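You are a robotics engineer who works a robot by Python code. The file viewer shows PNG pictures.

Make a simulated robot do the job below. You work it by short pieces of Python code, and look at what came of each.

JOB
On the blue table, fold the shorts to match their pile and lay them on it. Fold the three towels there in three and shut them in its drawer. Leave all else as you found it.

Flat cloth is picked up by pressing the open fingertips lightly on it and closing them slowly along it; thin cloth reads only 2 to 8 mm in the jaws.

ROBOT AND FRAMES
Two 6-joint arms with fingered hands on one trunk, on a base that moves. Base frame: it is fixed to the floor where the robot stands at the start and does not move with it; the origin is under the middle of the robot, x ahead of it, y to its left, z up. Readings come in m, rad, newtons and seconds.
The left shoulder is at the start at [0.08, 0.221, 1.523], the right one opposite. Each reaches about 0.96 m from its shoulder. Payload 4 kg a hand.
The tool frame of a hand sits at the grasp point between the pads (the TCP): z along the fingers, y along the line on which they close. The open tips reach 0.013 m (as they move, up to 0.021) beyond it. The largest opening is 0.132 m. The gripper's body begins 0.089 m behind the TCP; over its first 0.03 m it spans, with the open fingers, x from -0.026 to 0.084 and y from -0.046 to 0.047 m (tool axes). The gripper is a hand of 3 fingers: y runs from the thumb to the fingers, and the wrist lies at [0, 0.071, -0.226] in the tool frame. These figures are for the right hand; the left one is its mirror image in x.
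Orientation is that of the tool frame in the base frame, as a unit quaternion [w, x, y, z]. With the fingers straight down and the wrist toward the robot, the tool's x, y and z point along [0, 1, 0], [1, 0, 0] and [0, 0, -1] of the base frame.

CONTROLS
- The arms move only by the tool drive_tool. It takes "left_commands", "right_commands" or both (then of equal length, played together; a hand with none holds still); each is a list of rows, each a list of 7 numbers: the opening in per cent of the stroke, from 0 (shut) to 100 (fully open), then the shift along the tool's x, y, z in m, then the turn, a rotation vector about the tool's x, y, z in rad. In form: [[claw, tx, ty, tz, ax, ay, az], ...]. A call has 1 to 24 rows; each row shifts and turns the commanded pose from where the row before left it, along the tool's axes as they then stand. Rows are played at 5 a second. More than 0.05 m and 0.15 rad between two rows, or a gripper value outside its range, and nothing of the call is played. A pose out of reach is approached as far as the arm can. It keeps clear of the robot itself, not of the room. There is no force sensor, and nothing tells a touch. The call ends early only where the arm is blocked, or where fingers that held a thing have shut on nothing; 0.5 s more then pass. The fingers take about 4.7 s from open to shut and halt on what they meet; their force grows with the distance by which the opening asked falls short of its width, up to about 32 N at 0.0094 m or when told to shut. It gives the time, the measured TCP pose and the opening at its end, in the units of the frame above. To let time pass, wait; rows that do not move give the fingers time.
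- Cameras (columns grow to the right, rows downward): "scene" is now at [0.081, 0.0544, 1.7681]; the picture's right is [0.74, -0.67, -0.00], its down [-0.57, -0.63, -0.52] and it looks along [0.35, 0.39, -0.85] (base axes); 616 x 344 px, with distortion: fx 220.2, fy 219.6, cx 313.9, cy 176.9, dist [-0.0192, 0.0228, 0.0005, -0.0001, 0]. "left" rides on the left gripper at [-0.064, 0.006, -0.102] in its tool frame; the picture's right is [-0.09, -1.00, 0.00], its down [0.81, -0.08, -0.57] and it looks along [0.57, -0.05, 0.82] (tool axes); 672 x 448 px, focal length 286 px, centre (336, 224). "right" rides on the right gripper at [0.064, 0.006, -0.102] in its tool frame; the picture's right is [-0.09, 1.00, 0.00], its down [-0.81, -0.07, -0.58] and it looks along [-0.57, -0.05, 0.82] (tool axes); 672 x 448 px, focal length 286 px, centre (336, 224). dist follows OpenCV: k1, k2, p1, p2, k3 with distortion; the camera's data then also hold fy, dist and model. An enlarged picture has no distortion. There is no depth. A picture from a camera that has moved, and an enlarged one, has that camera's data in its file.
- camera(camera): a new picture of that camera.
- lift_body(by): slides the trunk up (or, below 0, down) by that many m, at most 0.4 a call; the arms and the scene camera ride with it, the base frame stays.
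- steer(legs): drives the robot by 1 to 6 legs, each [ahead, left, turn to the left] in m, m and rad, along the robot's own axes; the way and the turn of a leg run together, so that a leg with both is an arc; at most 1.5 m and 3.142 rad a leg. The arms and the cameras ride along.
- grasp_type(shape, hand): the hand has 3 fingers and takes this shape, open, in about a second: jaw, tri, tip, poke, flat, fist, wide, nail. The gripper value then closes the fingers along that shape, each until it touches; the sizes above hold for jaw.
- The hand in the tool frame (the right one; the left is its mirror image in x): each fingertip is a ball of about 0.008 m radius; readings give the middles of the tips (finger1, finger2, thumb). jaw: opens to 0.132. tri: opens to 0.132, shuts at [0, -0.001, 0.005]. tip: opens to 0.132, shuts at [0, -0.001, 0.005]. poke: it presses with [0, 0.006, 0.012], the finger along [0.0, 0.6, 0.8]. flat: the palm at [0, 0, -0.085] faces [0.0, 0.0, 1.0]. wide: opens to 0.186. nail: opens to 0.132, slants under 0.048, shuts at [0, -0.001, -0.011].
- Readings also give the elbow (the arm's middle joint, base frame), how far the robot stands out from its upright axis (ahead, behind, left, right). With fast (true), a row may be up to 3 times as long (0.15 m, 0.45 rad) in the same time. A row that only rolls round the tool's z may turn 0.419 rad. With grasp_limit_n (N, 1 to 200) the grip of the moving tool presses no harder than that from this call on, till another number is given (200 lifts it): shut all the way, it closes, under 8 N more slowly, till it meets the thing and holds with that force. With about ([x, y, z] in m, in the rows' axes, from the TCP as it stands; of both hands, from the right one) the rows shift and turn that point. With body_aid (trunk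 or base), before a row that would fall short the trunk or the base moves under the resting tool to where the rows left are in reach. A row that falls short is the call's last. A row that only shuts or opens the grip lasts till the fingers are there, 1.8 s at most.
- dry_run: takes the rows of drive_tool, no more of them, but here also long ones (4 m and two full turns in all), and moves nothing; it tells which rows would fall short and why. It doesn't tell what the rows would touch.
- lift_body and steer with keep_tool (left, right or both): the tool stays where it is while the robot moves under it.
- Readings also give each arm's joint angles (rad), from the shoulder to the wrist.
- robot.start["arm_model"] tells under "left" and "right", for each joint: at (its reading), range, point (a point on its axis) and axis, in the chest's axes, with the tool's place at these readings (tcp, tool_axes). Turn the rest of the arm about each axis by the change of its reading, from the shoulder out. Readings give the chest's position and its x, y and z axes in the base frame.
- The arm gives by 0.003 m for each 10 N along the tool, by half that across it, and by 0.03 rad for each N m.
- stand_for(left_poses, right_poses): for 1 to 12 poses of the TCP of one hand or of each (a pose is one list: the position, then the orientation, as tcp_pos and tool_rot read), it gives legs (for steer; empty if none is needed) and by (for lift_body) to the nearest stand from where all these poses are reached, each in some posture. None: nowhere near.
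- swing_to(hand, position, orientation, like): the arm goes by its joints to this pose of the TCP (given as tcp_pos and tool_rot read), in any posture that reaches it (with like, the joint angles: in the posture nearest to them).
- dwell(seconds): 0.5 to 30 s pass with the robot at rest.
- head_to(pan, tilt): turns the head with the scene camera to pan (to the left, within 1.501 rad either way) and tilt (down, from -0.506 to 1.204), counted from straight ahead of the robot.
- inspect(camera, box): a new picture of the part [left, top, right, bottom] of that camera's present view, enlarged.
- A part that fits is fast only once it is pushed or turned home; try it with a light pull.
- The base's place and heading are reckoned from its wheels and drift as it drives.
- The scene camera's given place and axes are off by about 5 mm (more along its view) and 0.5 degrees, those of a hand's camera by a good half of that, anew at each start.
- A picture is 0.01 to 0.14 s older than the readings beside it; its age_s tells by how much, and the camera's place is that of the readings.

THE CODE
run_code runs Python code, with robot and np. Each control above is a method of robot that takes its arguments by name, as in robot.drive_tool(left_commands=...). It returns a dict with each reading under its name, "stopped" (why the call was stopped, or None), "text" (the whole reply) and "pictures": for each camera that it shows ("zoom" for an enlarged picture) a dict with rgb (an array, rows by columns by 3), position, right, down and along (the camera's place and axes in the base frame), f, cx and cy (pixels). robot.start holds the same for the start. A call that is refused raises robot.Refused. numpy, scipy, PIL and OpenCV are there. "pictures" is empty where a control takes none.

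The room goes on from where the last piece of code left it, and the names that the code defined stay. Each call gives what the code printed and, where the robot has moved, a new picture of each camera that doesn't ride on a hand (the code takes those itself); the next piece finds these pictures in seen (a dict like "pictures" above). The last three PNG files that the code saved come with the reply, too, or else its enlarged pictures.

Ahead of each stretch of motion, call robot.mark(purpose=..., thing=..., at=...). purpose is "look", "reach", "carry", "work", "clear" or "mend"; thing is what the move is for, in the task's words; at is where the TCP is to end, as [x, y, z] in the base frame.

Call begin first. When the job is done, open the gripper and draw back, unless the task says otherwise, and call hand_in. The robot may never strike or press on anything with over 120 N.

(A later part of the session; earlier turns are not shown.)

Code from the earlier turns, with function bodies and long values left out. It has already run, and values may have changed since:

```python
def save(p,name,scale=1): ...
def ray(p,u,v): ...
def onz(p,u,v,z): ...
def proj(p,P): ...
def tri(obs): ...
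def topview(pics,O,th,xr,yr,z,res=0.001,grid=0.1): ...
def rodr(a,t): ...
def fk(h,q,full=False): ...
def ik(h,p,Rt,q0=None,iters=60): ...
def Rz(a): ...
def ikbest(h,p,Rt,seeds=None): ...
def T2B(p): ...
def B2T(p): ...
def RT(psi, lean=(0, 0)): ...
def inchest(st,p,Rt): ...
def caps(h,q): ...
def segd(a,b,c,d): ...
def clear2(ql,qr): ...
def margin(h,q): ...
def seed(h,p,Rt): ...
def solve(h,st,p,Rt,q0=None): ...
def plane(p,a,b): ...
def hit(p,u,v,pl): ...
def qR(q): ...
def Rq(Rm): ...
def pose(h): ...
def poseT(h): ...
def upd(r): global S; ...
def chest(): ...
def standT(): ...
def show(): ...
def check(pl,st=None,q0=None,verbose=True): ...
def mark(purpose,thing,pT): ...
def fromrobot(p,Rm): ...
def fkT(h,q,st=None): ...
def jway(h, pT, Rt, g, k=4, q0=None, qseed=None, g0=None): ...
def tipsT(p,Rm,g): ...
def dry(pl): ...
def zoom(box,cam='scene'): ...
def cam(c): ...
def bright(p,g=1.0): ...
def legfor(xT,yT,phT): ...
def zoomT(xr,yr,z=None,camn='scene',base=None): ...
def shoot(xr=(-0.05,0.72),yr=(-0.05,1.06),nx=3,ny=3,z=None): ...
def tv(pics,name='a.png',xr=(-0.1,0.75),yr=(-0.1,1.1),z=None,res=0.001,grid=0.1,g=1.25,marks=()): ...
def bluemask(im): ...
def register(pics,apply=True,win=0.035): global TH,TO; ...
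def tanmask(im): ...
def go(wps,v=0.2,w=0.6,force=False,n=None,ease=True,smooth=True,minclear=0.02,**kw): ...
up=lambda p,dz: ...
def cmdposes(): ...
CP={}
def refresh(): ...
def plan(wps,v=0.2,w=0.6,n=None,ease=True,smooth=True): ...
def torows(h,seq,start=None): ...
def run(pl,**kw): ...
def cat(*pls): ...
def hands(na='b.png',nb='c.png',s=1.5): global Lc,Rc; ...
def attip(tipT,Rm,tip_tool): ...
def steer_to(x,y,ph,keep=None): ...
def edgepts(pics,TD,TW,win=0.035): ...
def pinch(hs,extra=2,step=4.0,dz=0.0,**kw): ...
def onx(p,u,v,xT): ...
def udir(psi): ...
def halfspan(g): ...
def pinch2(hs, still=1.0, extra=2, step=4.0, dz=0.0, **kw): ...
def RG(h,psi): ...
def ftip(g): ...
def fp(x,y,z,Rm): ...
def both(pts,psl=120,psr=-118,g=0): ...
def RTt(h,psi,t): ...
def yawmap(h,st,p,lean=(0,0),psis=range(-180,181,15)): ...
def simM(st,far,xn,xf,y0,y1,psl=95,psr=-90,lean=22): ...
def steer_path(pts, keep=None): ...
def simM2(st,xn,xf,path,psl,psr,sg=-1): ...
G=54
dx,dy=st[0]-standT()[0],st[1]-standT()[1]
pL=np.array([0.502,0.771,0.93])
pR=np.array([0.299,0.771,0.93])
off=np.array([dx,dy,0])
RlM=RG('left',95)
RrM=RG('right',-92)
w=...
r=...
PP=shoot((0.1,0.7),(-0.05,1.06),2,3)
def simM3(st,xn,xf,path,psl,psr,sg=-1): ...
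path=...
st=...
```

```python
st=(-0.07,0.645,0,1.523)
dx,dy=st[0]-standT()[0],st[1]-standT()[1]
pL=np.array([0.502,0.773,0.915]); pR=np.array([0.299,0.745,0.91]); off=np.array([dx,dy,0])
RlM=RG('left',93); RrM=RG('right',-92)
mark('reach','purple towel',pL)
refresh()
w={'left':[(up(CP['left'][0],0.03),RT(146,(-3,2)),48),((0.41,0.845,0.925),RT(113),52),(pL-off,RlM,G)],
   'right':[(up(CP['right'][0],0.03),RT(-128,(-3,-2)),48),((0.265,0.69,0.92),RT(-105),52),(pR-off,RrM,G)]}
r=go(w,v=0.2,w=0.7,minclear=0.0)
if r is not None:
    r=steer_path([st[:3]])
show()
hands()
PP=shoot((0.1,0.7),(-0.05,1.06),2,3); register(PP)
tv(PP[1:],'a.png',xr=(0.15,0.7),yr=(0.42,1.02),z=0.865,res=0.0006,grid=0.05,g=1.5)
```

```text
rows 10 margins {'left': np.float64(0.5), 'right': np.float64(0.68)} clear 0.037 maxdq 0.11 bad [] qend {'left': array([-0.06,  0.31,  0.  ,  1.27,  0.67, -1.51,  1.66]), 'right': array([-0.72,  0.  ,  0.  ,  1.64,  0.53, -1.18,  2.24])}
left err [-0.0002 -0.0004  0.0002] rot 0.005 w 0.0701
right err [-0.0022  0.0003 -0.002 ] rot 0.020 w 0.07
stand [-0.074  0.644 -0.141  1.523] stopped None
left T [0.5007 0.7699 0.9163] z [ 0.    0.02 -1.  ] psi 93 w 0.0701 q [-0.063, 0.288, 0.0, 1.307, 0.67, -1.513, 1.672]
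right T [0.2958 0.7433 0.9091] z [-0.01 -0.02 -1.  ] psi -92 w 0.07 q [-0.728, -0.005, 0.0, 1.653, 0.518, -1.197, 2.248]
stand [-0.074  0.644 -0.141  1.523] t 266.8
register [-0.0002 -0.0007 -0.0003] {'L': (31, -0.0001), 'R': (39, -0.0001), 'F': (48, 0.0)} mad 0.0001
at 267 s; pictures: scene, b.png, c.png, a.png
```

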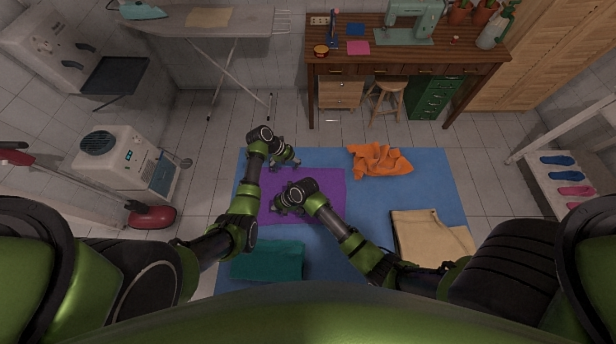

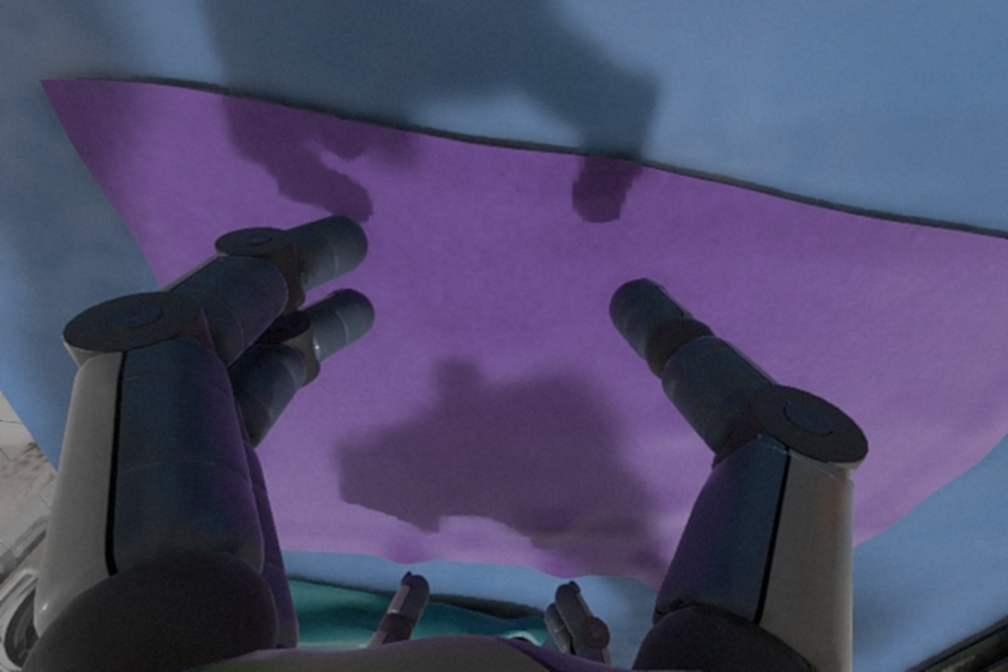

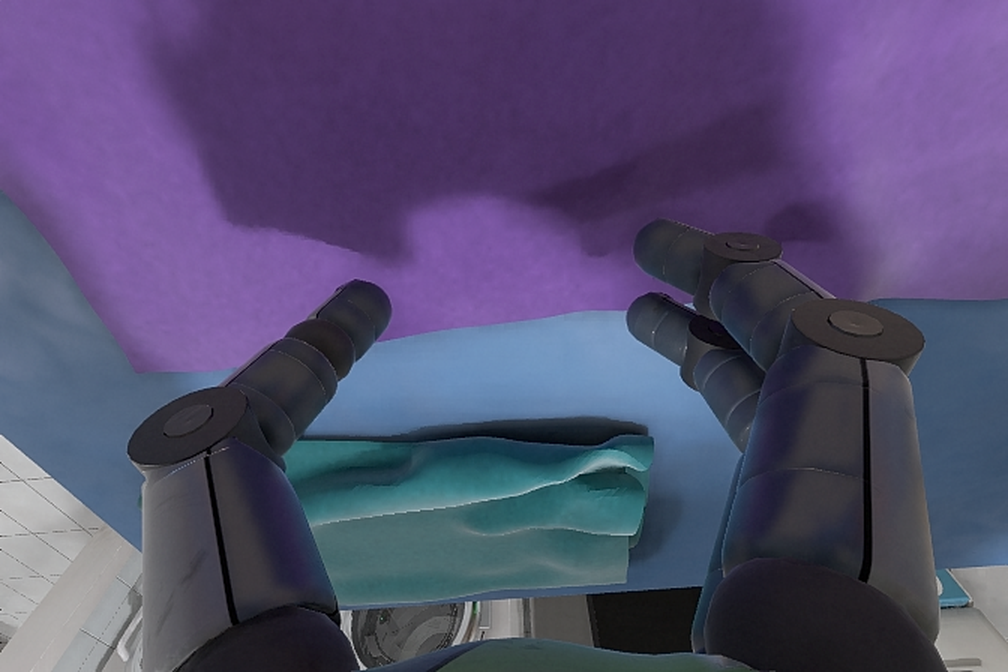

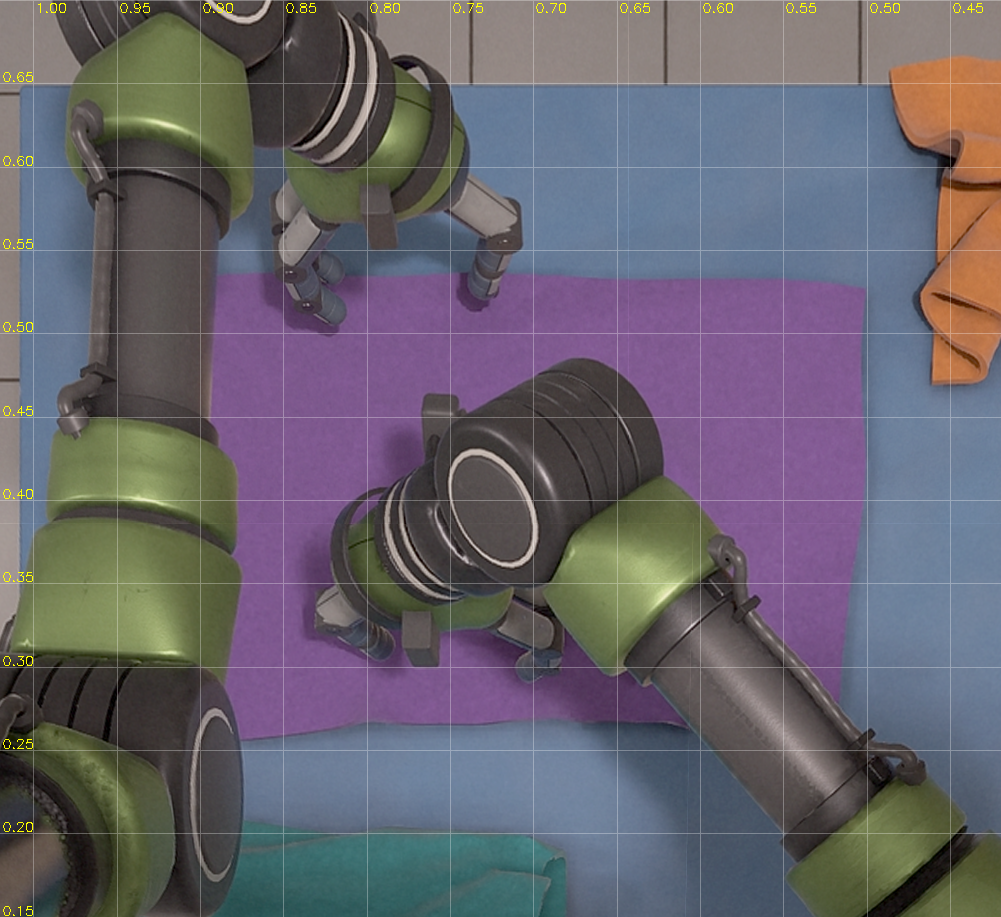

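```python
tv([Lc],'b.png',xr=(0.2,0.6),yr=(0.45,1.0),z=0.864,res=0.0006,grid=0.05,g=1.5)
tv([Rc],'c.png',xr=(0.0,0.4),yr=(0.45,1.0),z=0.864,res=0.0006,grid=0.05,g=1.5)
```

```text
at 267 s; pictures: b.png, c.png
```

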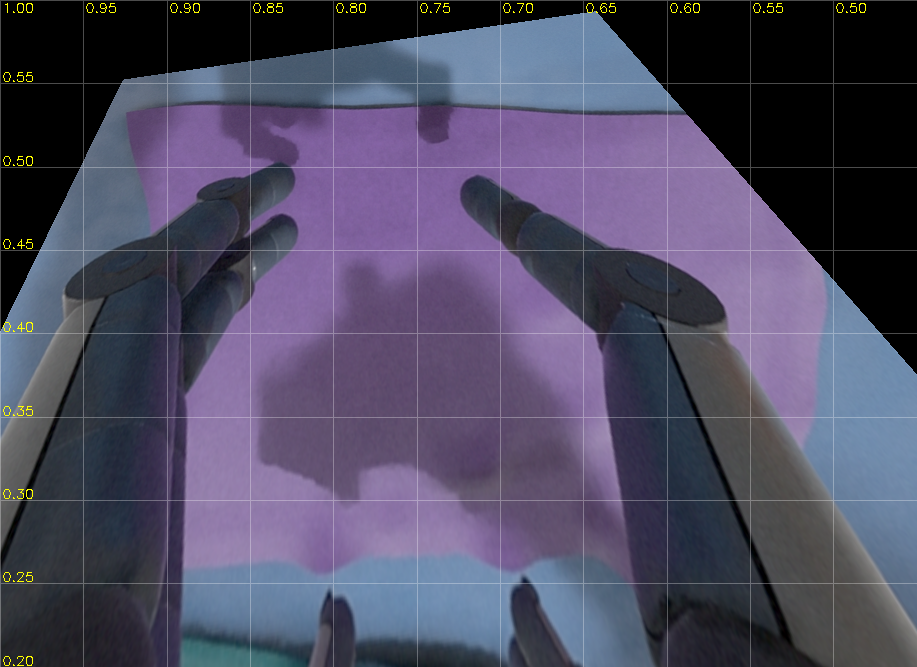

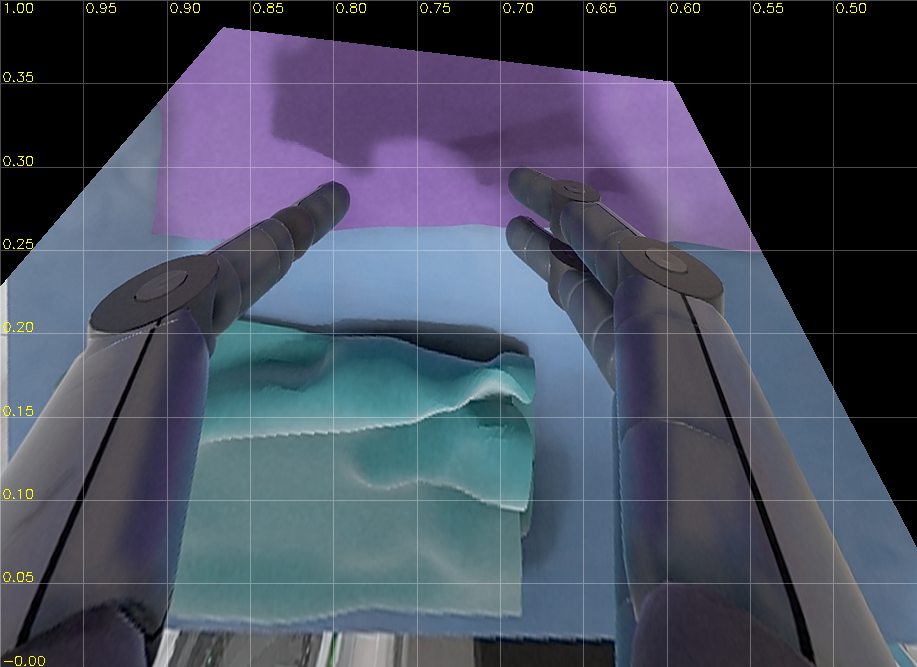

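```python
pL=np.array([0.499,0.779,0.8705]); pR=np.array([0.300,0.778,0.8705])
RlM=RG('left',91); RrM=RG('right',-90)
mark('reach','purple towel',pL)
w={'left':[(up(pL,0.016),RlM,52),(pL,RlM,52)],'right':[(up(pR,0.016),RrM,52),(pR,RrM,52)]}
r=go(w,v=0.08,minclear=0.0)
if r is not None:
    mark('work','purple towel',(0.499,0.75,0.8705))
    r=pinch2(['left','right'],still={'left':0.85,'right':-0.85})
show()
hands()
Z=zoom([240,140,370,250],'scene'); tv([Z],'a.png',xr=(0.15,0.7),yr=(0.42,1.02),z=0.865,res=0.0006,grid=0.05,g=1.5)
```

```text
rows 6 margins {'left': np.float64(0.5), 'right': np.float64(0.76)} clear 0.019 maxdq 0.06 bad [] qend {'left': array([-0.04,  0.34,  0.  ,  1.09,  0.68, -1.43,  1.53]), 'right': array([-0.77,  0.09,  0.  ,  1.42,  0.55, -1.06,  2.18])}
left err [ 0.     -0.001   0.0058] rot 0.010 w 0.0682
right err [-0.0007  0.      0.0054] rot 0.015 w 0.0685
left err [0.0006 0.0008 0.0037] rot 0.008 w 0.0152
right err [0.0011 0.0025 0.0044] rot 0.019 w 0.0169
left T [0.4999 0.7524 0.8736] z [ 0.    0.03 -1.  ] psi 91 w 0.0152 q [-0.101, 0.314, 0.0, 1.145, 0.677, -1.4, 1.595]
right T [0.2999 0.7521 0.8744] z [-0.01 -0.01 -1.  ] psi -89 w 0.0169 q [-0.731, 0.03, 0.0, 1.513, 0.562, -1.122, 2.15]
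stand [-0.074  0.644 -0.123  1.523] t 272.0
at 272 s; pictures: scene, b.png, c.png, a.png
```

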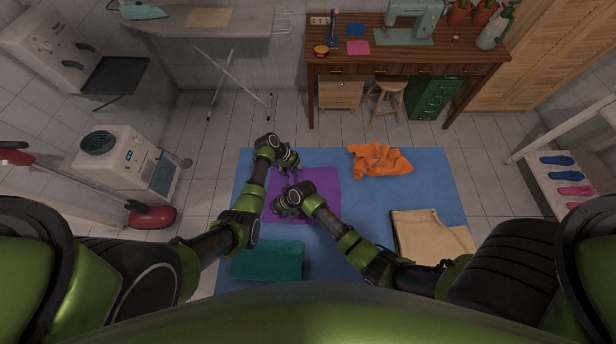

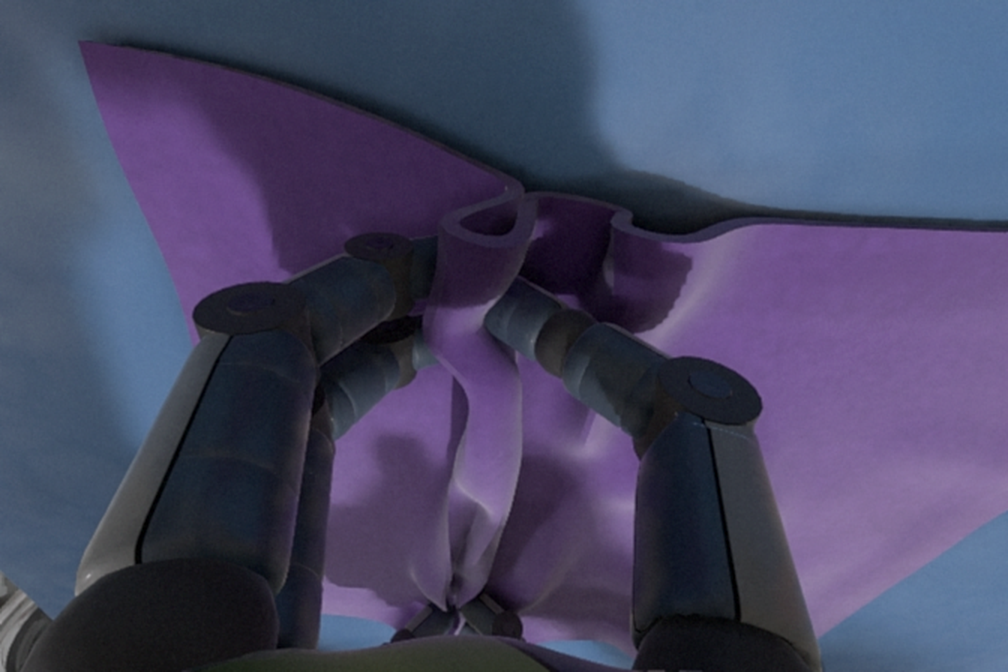

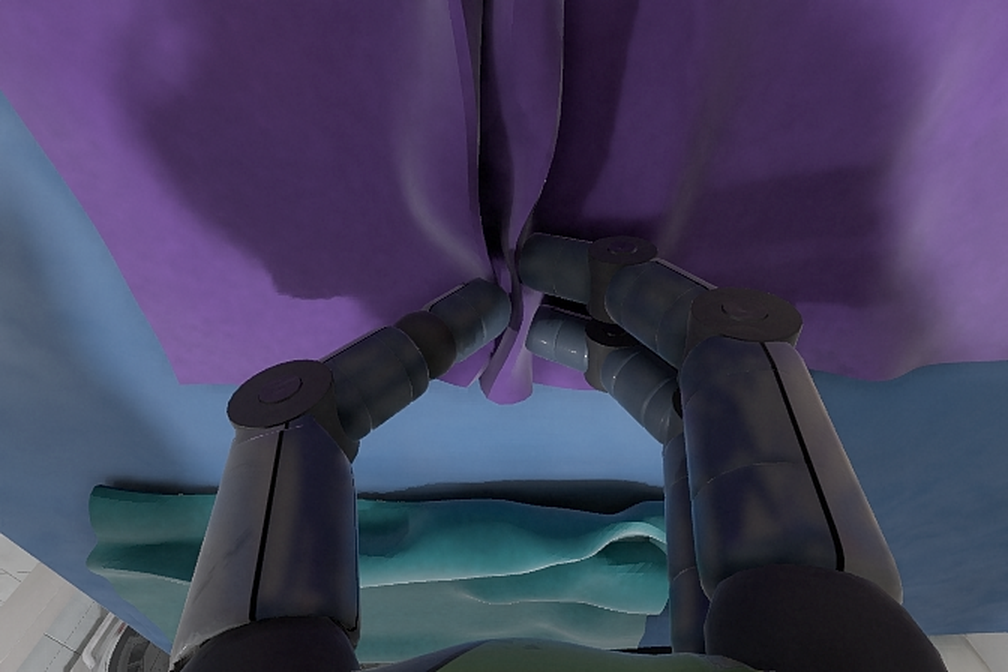

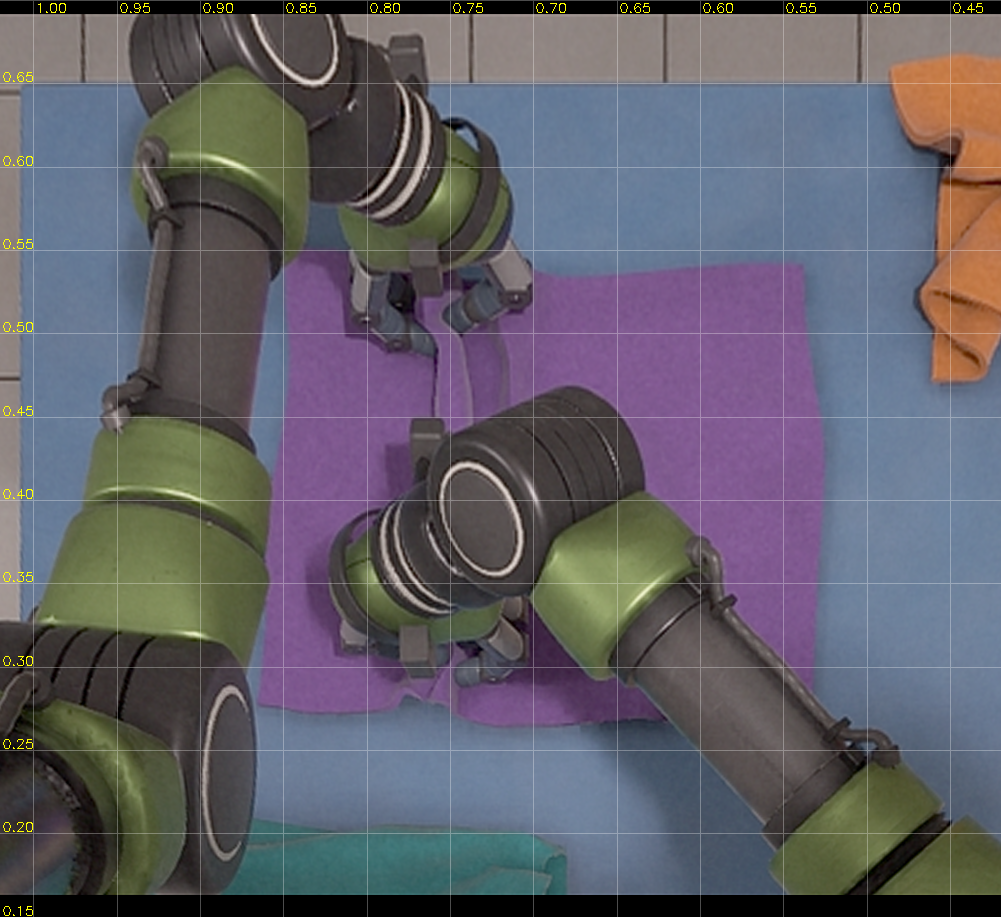

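```python
mark('work','purple towel',(0.499,0.573,0.889))
pathL=[(0.750,0.90,0,0),(0.722,0.937,3,0),(0.67,0.955,11,-2),(0.612,0.936,20,-5),(0.573,0.890,27,-6)]
pathR=[(0.749,0.90,0,0),(0.719,0.937,3,0),(0.663,0.955,11,0),(0.601,0.936,20,0),(0.559,0.890,27,0)]
w={'left':[((0.50,y,z),RT(91,(lx,-l)),0) for y,z,l,lx in pathL],'right':[((0.297,y,z),RT(-90,(lx,-l)),0) for y,z,l,lx in pathR]}
r=go(w,v=0.1,w=0.5,minclear=0.0)
show()
hands()
Z=zoom([240,140,370,250],'scene'); tv([Z],'a.png',xr=(0.15,0.7),yr=(0.42,1.02),z=0.87,res=0.0006,grid=0.05,g=1.5)
```

```text
rows 16 margins {'left': np.float64(0.34), 'right': np.float64(0.41)} clear 0.026 maxdq 0.13 bad [] qend {'left': array([-0.61,  0.63,  0.  ,  0.69,  0.14, -1.11,  2.11]), 'right': array([ 0.09, -0.2 ,  0.  ,  1.62,  1.16, -1.6 ,  1.39])}
left err [ 0.001   0.0001 -0.0004] rot 0.009 w 0.0132
right err [0.0019 0.001  0.0024] rot 0.019 w 0.011
left T [0.501  0.5731 0.8896] z [ 0.1   0.45 -0.89] psi 93 w 0.0132 q [-0.621, 0.597, 0.0, 0.756, 0.134, -1.129, 2.135]
right T [0.2989 0.56   0.8924] z [-0.01  0.44 -0.9 ] psi -89 w 0.011 q [0.091, -0.215, 0.0, 1.649, 1.147, -1.614, 1.407]
stand [-0.074  0.644 -0.123  1.523] t 276.4
at 276 s; pictures: scene, b.png, c.png, a.png
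```

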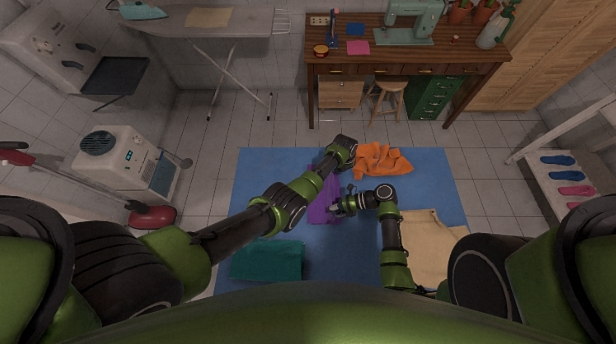

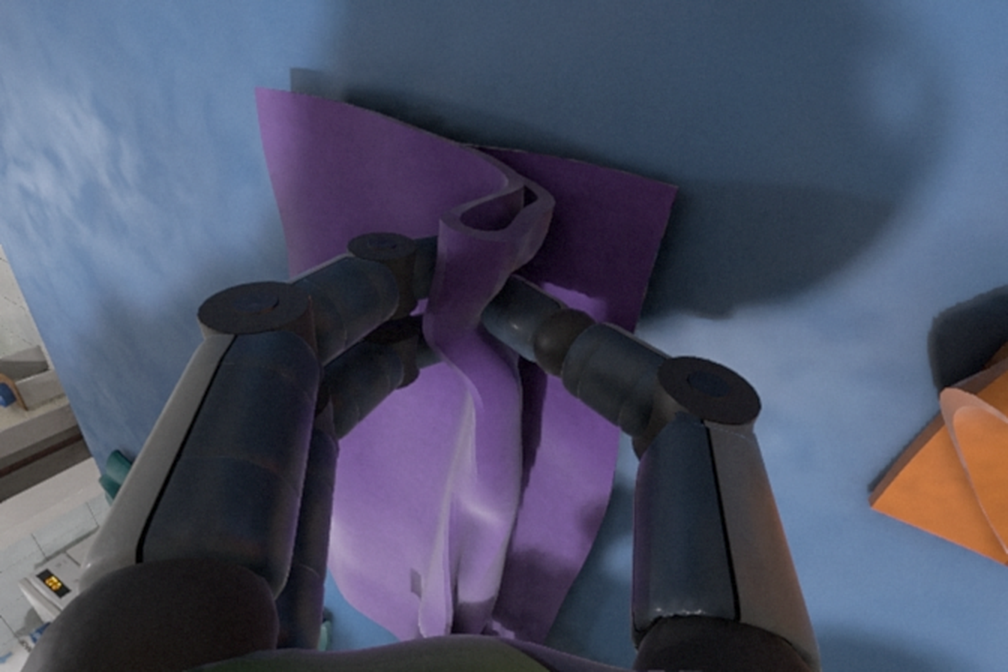

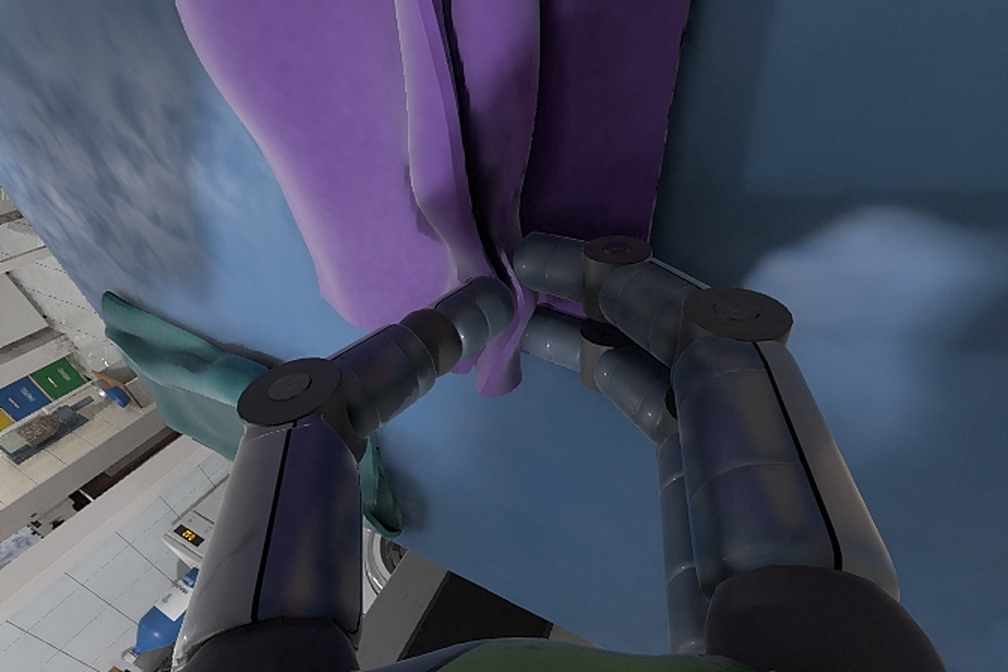

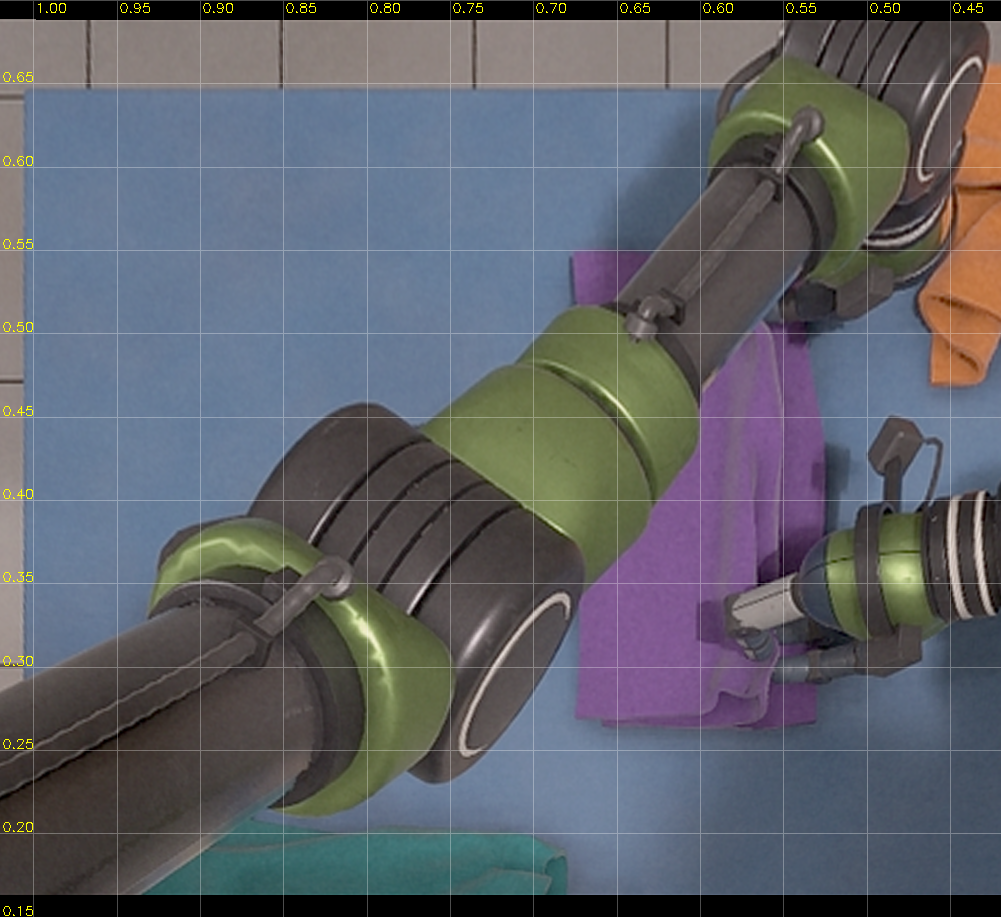

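```python
mark('clear','purple towel',(0.49,0.53,0.93))
w={'left':[((0.50,0.567,0.890),RT(91,(-5,-23)),13),((0.50,0.550,0.887),RT(91,(-4,-13)),22),((0.50,0.522,0.886),RT(91,(-3,-4)),22),((0.495,0.521,0.93),RT(97,(-3,0)),22)],
   'right':[((0.297,0.553,0.890),RT(-90,(0,-23)),13),((0.297,0.535,0.887),RT(-90,(0,-13)),24),((0.297,0.503,0.886),RT(-90,(0,-4)),24),((0.297,0.502,0.93),RT(-97,(0,0)),24)]}
r=go(w,v=0.06,w=0.5,minclear=0.0)
show()
hands()
Z=zoom([270,140,370,250],'scene'); tv([Z],'a.png',xr=(0.15,0.7),yr=(0.35,0.85),z=0.872,res=0.0006,grid=0.05,g=1.5)
```

```text
rows 15 margins {'left': np.float64(0.35), 'right': np.float64(0.41)} clear 0.048 maxdq 0.09 bad [] qend {'left': array([-0.52,  0.47,  0.  ,  1.06,  0.59, -1.1 ,  2.05]), 'right': array([-0.04, -0.26,  0.  ,  1.95,  0.69, -1.57,  1.77])}
left err [ 0.0004  0.0005 -0.001 ] rot 0.005 w 0.0296
right err [0.0006 0.0002 0.0008] rot 0.023 w 0.0307
left T [0.4954 0.5215 0.929 ] z [ 0.05  0.01 -1.  ] psi 97 w 0.0296 q [-0.536, 0.445, 0.0, 1.103, 0.571, -1.11, 2.07]
right T [0.2976 0.5022 0.9308] z [-0.01 -0.01 -1.  ] psi -96 w 0.0307 q [-0.04, -0.272, 0.0, 1.974, 0.675, -1.587, 1.773]
stand [-0.074  0.644 -0.123  1.523] t 279.8
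at 280 s; pictures: scene, b.png, c.png, a.png
```

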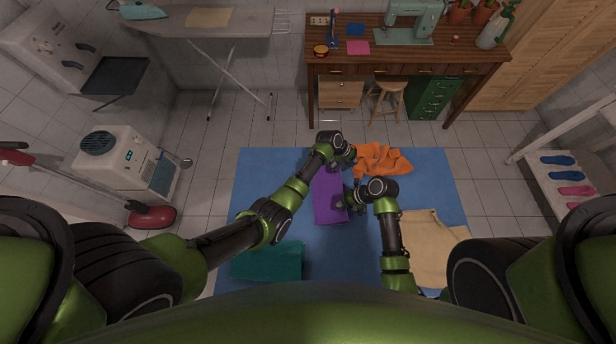

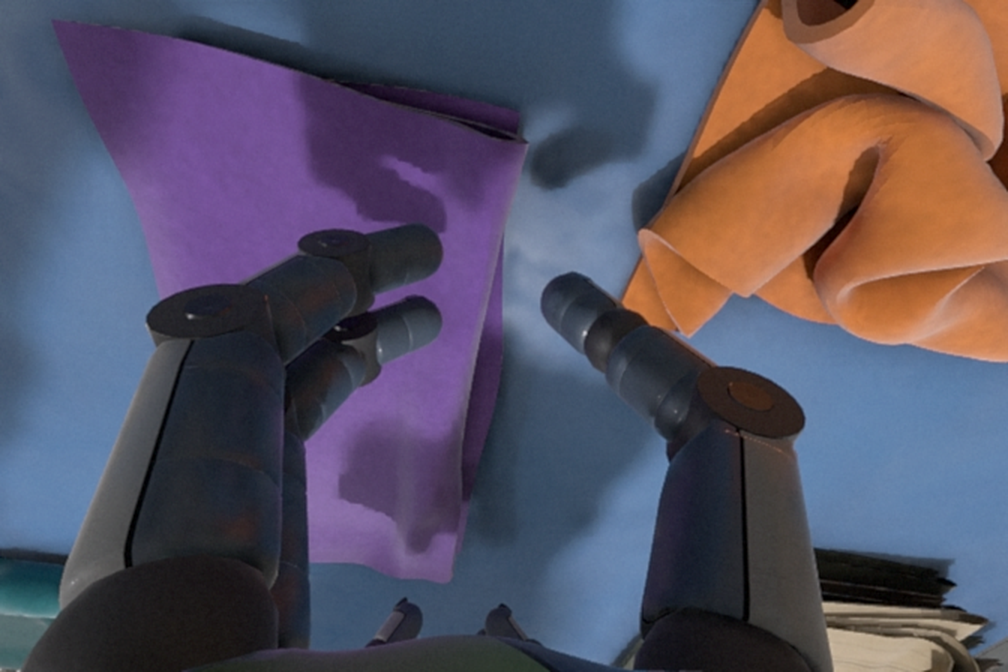

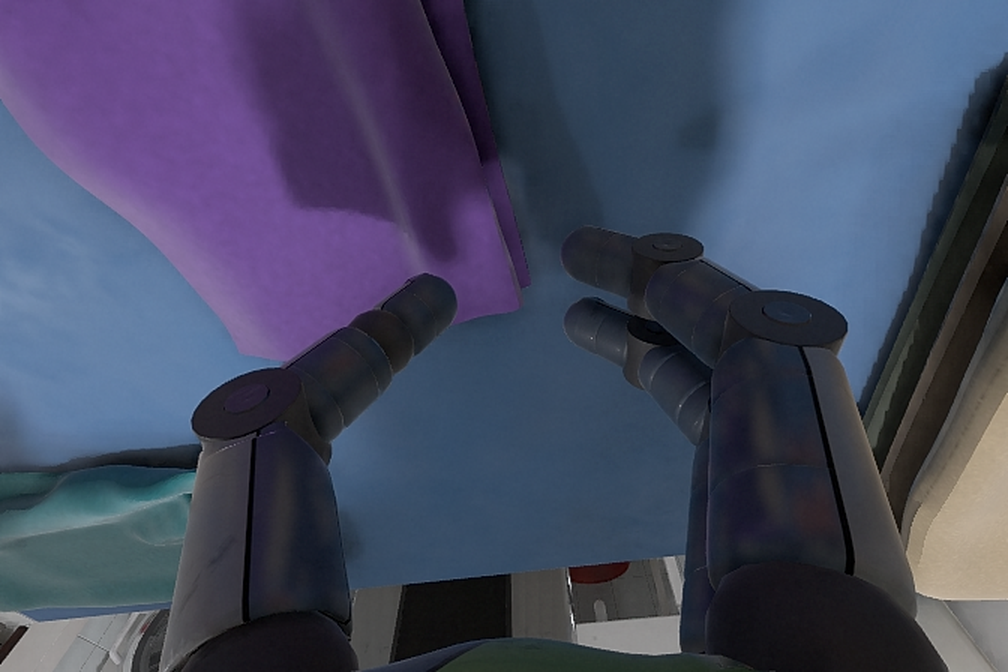

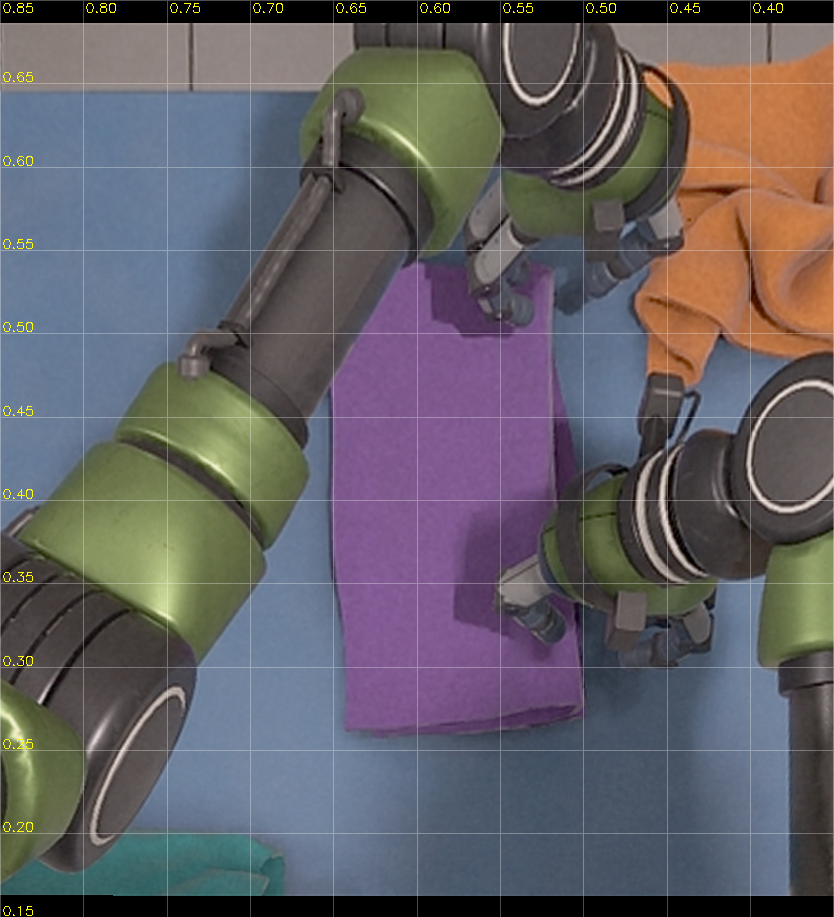

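```python
cP=np.array([0.40,0.582,0.8795])
R0=RG('right',-54)
mark('reach','purple towel',cP)
w={'left':[((0.48,0.60,0.965),RT(108),30),((0.47,0.72,0.985),RT(125),40),((0.47,0.80,1.0),RT(138,(-8,5)),46)],
   'right':[((0.34,0.535,0.93),RT(-78),42),(up(cP,0.022),R0,62),(cP,R0,62)]}
r=go(w,v=0.15,w=0.6,minclear=0.0)
show()
hands()
Z=zoom([270,140,370,250],'scene'); tv([Z],'a.png',xr=(0.15,0.7),yr=(0.35,0.85),z=0.872,res=0.0006,grid=0.05,g=1.5)
```

```text
rows 14 margins {'left': np.float64(0.62), 'right': np.float64(0.19)} clear 0.010 maxdq 0.09 bad [] qend {'left': array([ 0.01,  0.02,  0.  ,  1.85,  0.56, -1.2 ,  2.37]), 'right': array([-0.24,  0.2 ,  0.  ,  1.32,  0.65, -1.77,  1.23])}
left err [-0.0015 -0.0004  0.0007] rot 0.004 w 0.0599
right err [-0.0009  0.0019  0.002 ] rot 0.025 w 0.081
left T [0.4685 0.7996 1.0007] z [ 0.14 -0.09 -0.99] psi 138 w 0.0599 q [-0.002, -0.009, 0.0, 1.88, 0.552, -1.199, 2.381]
right T [0.3991 0.5839 0.8815] z [-0.01 -0.02 -1.  ] psi -53 w 0.081 q [-0.246, 0.18, 0.0, 1.349, 0.634, -1.798, 1.243]
stand [-0.074  0.644 -0.123  1.523] t 283.9
at 284 s; pictures: scene, b.png, c.png, a.png
```

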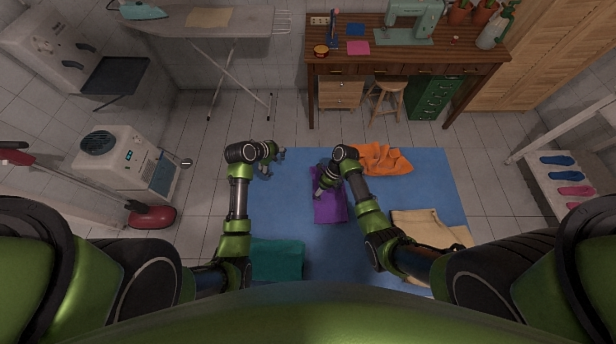

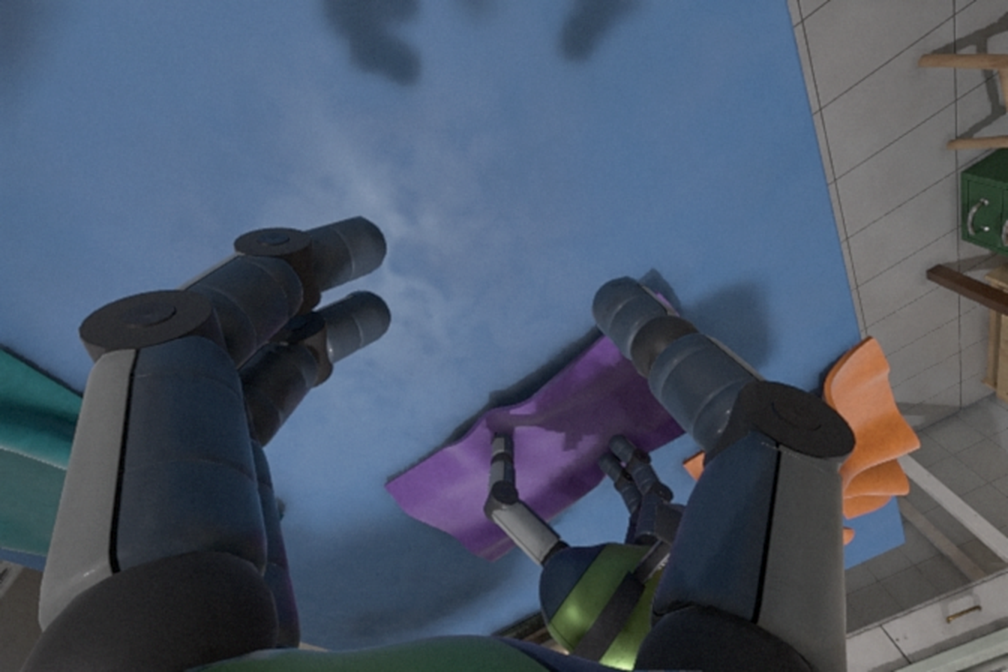

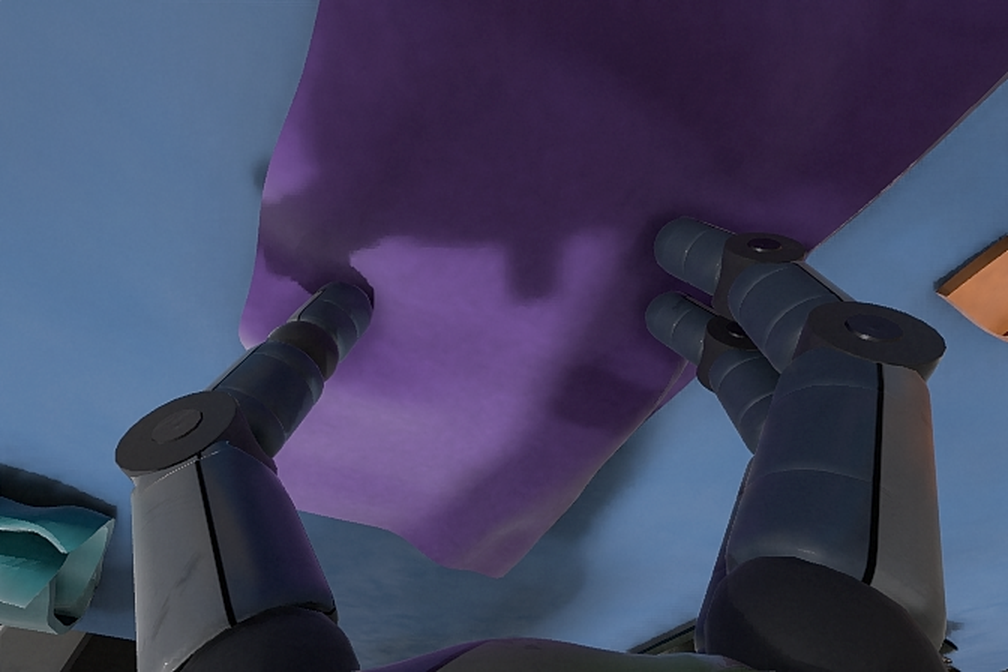

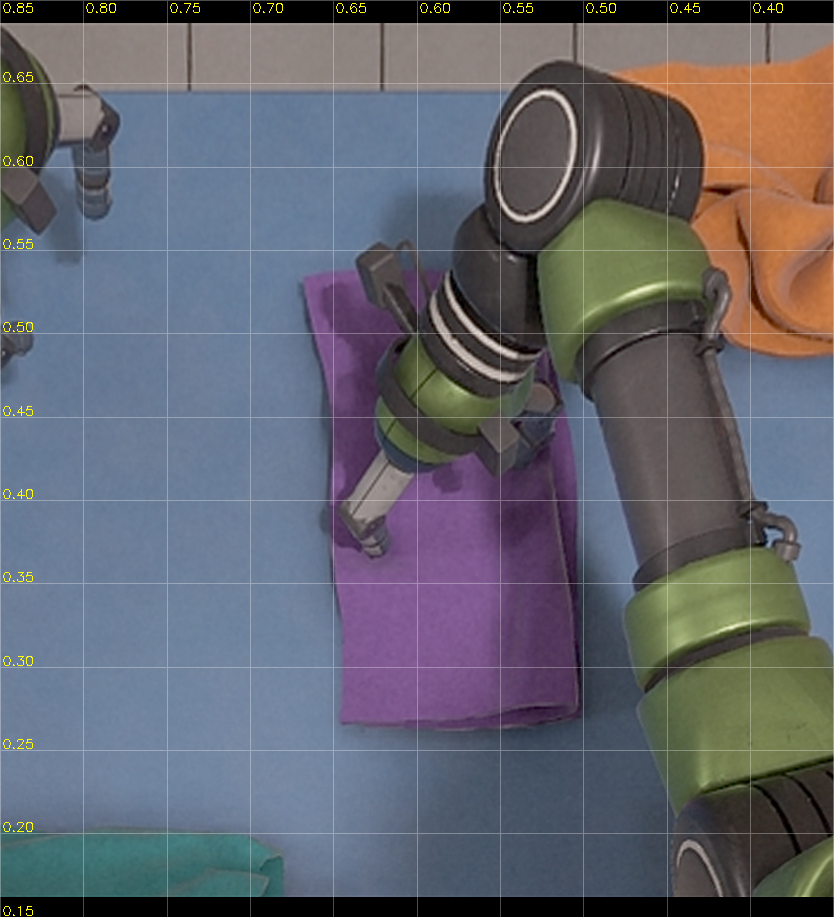

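```python
z=0.8785
mark('carry','purple towel',(0.255,0.512,z))
w={'right':[((0.365,0.565,z),RT(-62),62),((0.305,0.535,z),RT(-100),62),((0.255,0.512,z),RT(-143),62)]}
r=go(w,v=0.1,w=0.55,minclear=0.0)
show()
hands()
Z=zoom([260,150,400,290],'scene'); tv([Z],'a.png',xr=(0.0,0.55),yr=(0.28,0.85),z=0.872,res=0.0006,grid=0.05,g=1.5)
```

```text
rows 17 margins {'right': np.float64(0.24)} clear 0.126 maxdq 0.13 bad [] qend {'right': array([-0.24, -0.47,  0.  ,  1.96,  0.34, -0.86,  2.59])}
right err [0.0021 0.     0.0041] rot 0.023 w 0.0814
left T [0.469  0.7994 1.0007] z [ 0.14 -0.09 -0.99] psi 138 w 0.0599 q [-0.002, -0.007, 0.0, 1.878, 0.552, -1.201, 2.381]
right T [0.2571 0.512  0.8826] z [-0.01 -0.01 -1.  ] psi -142 w 0.0814 q [-0.237, -0.483, 0.0, 1.979, 0.344, -0.885, 2.578]
stand [-0.074  0.644 -0.123  1.523] t 287.7
at 288 s; pictures: scene, b.png, c.png, a.png
```

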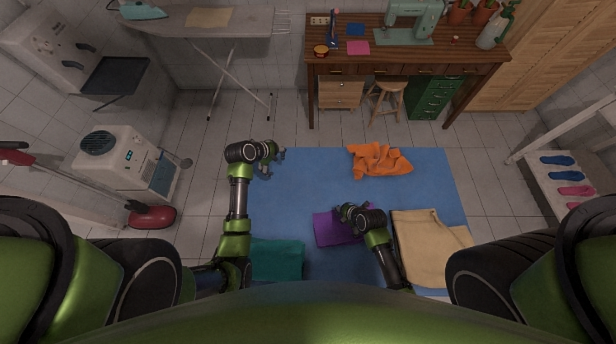

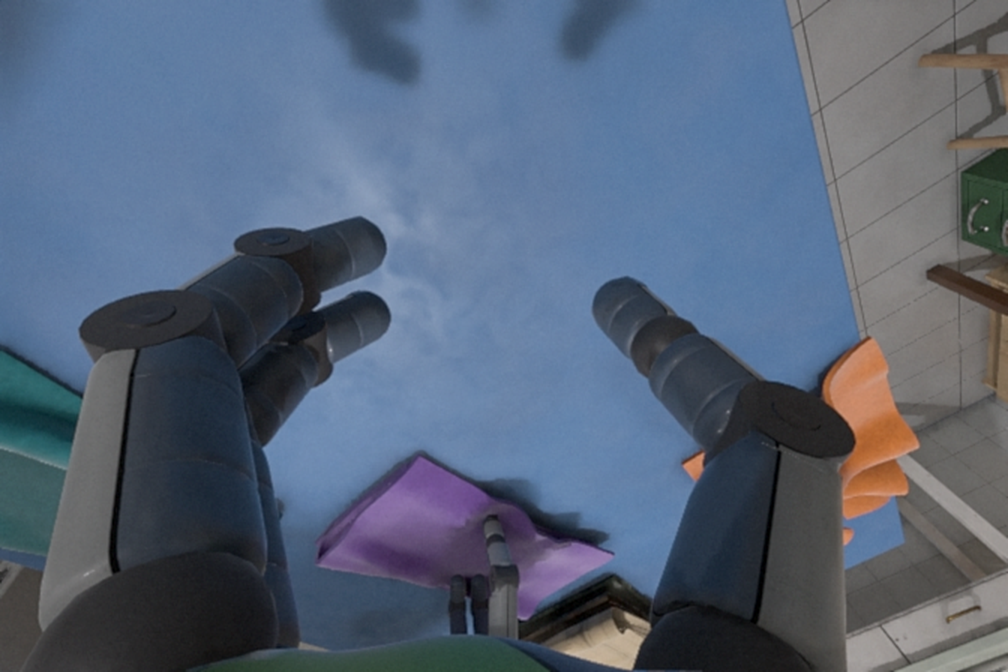

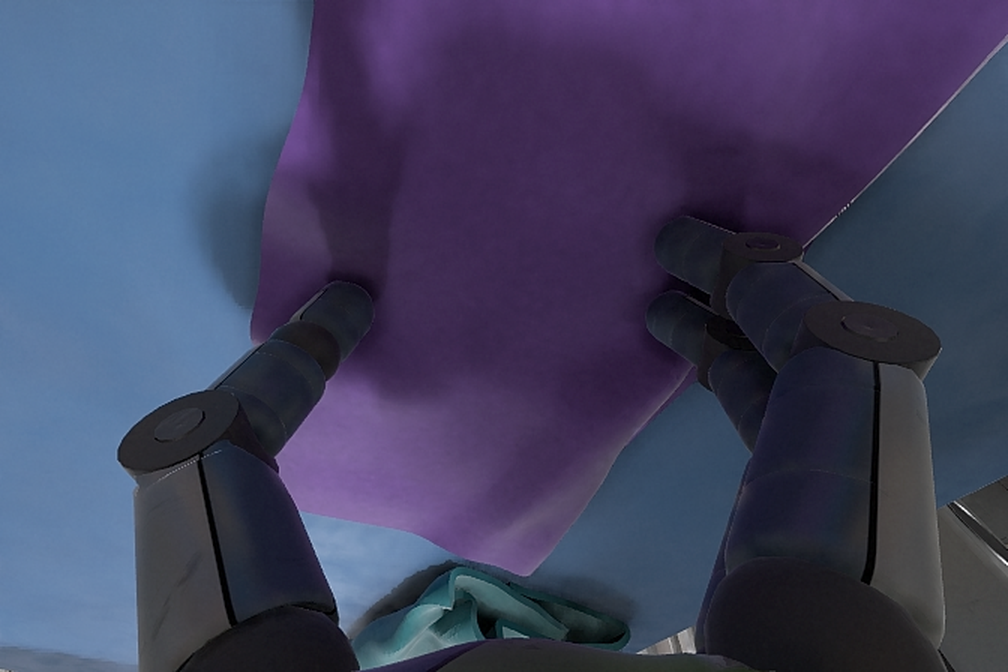

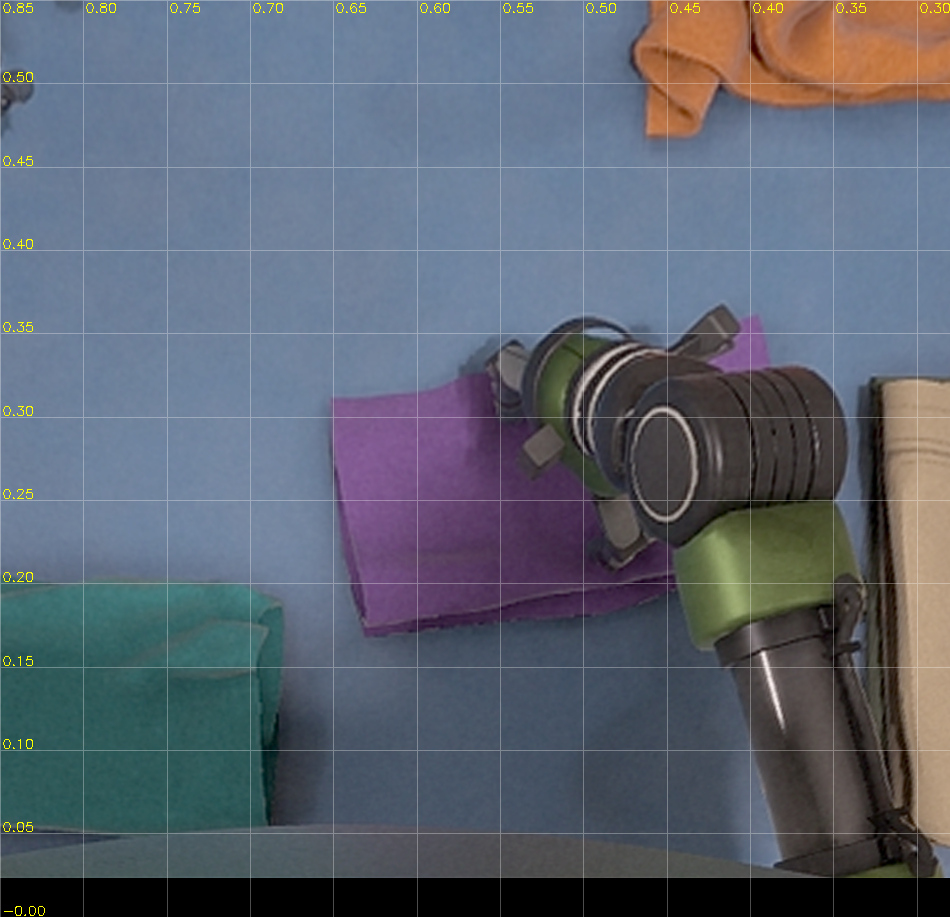

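```python
mark('carry','purple towel',(0.135,0.512,0.8785))
s0=standT()
r=steer_path([(s0[0]-0.12,s0[1],s0[2])])
refresh(); p=CP['right'][0].copy(); print(p, poseT('right')[0])
w={'right':[((p[0]-0.008,p[1],0.8785),RT(-152),62)]}
r=go(w,v=0.1,w=0.4,minclear=0.0)
hands()
Z=zoom([260,150,400,290],'scene'); tv([Z],'a.png',xr=(-0.05,0.55),yr=(0.28,0.85),z=0.872,res=0.0006,grid=0.05,g=1.5)
show()
```

```text
stand [-0.19   0.648 -0.353  1.523] stopped None
[0.1369 0.5102 0.8828] [0.1367 0.5115 0.8826]
rows 4 margins {'right': np.float64(0.15)} clear 0.273 maxdq 0.09 bad [] qend {'right': array([-0.29, -0.51,  0.  ,  1.98,  0.19, -0.79,  2.85])}
right err [0.0022 0.0011 0.0034] rot 0.032 w 0.0826
left T [0.3486 0.799  1.0006] z [ 0.14 -0.09 -0.99] psi 138 w 0.0599 q [-0.002, -0.007, 0.0, 1.878, 0.552, -1.199, 2.381]
right T [0.131  0.5114 0.8819] z [-0.01 -0.01 -1.  ] psi -150 w 0.0826 q [-0.298, -0.508, 0.0, 1.99, 0.183, -0.813, 2.838]
stand [-0.19   0.648 -0.353  1.523] t 293.9
at 294 s; pictures: scene, b.png, c.png, a.png
```

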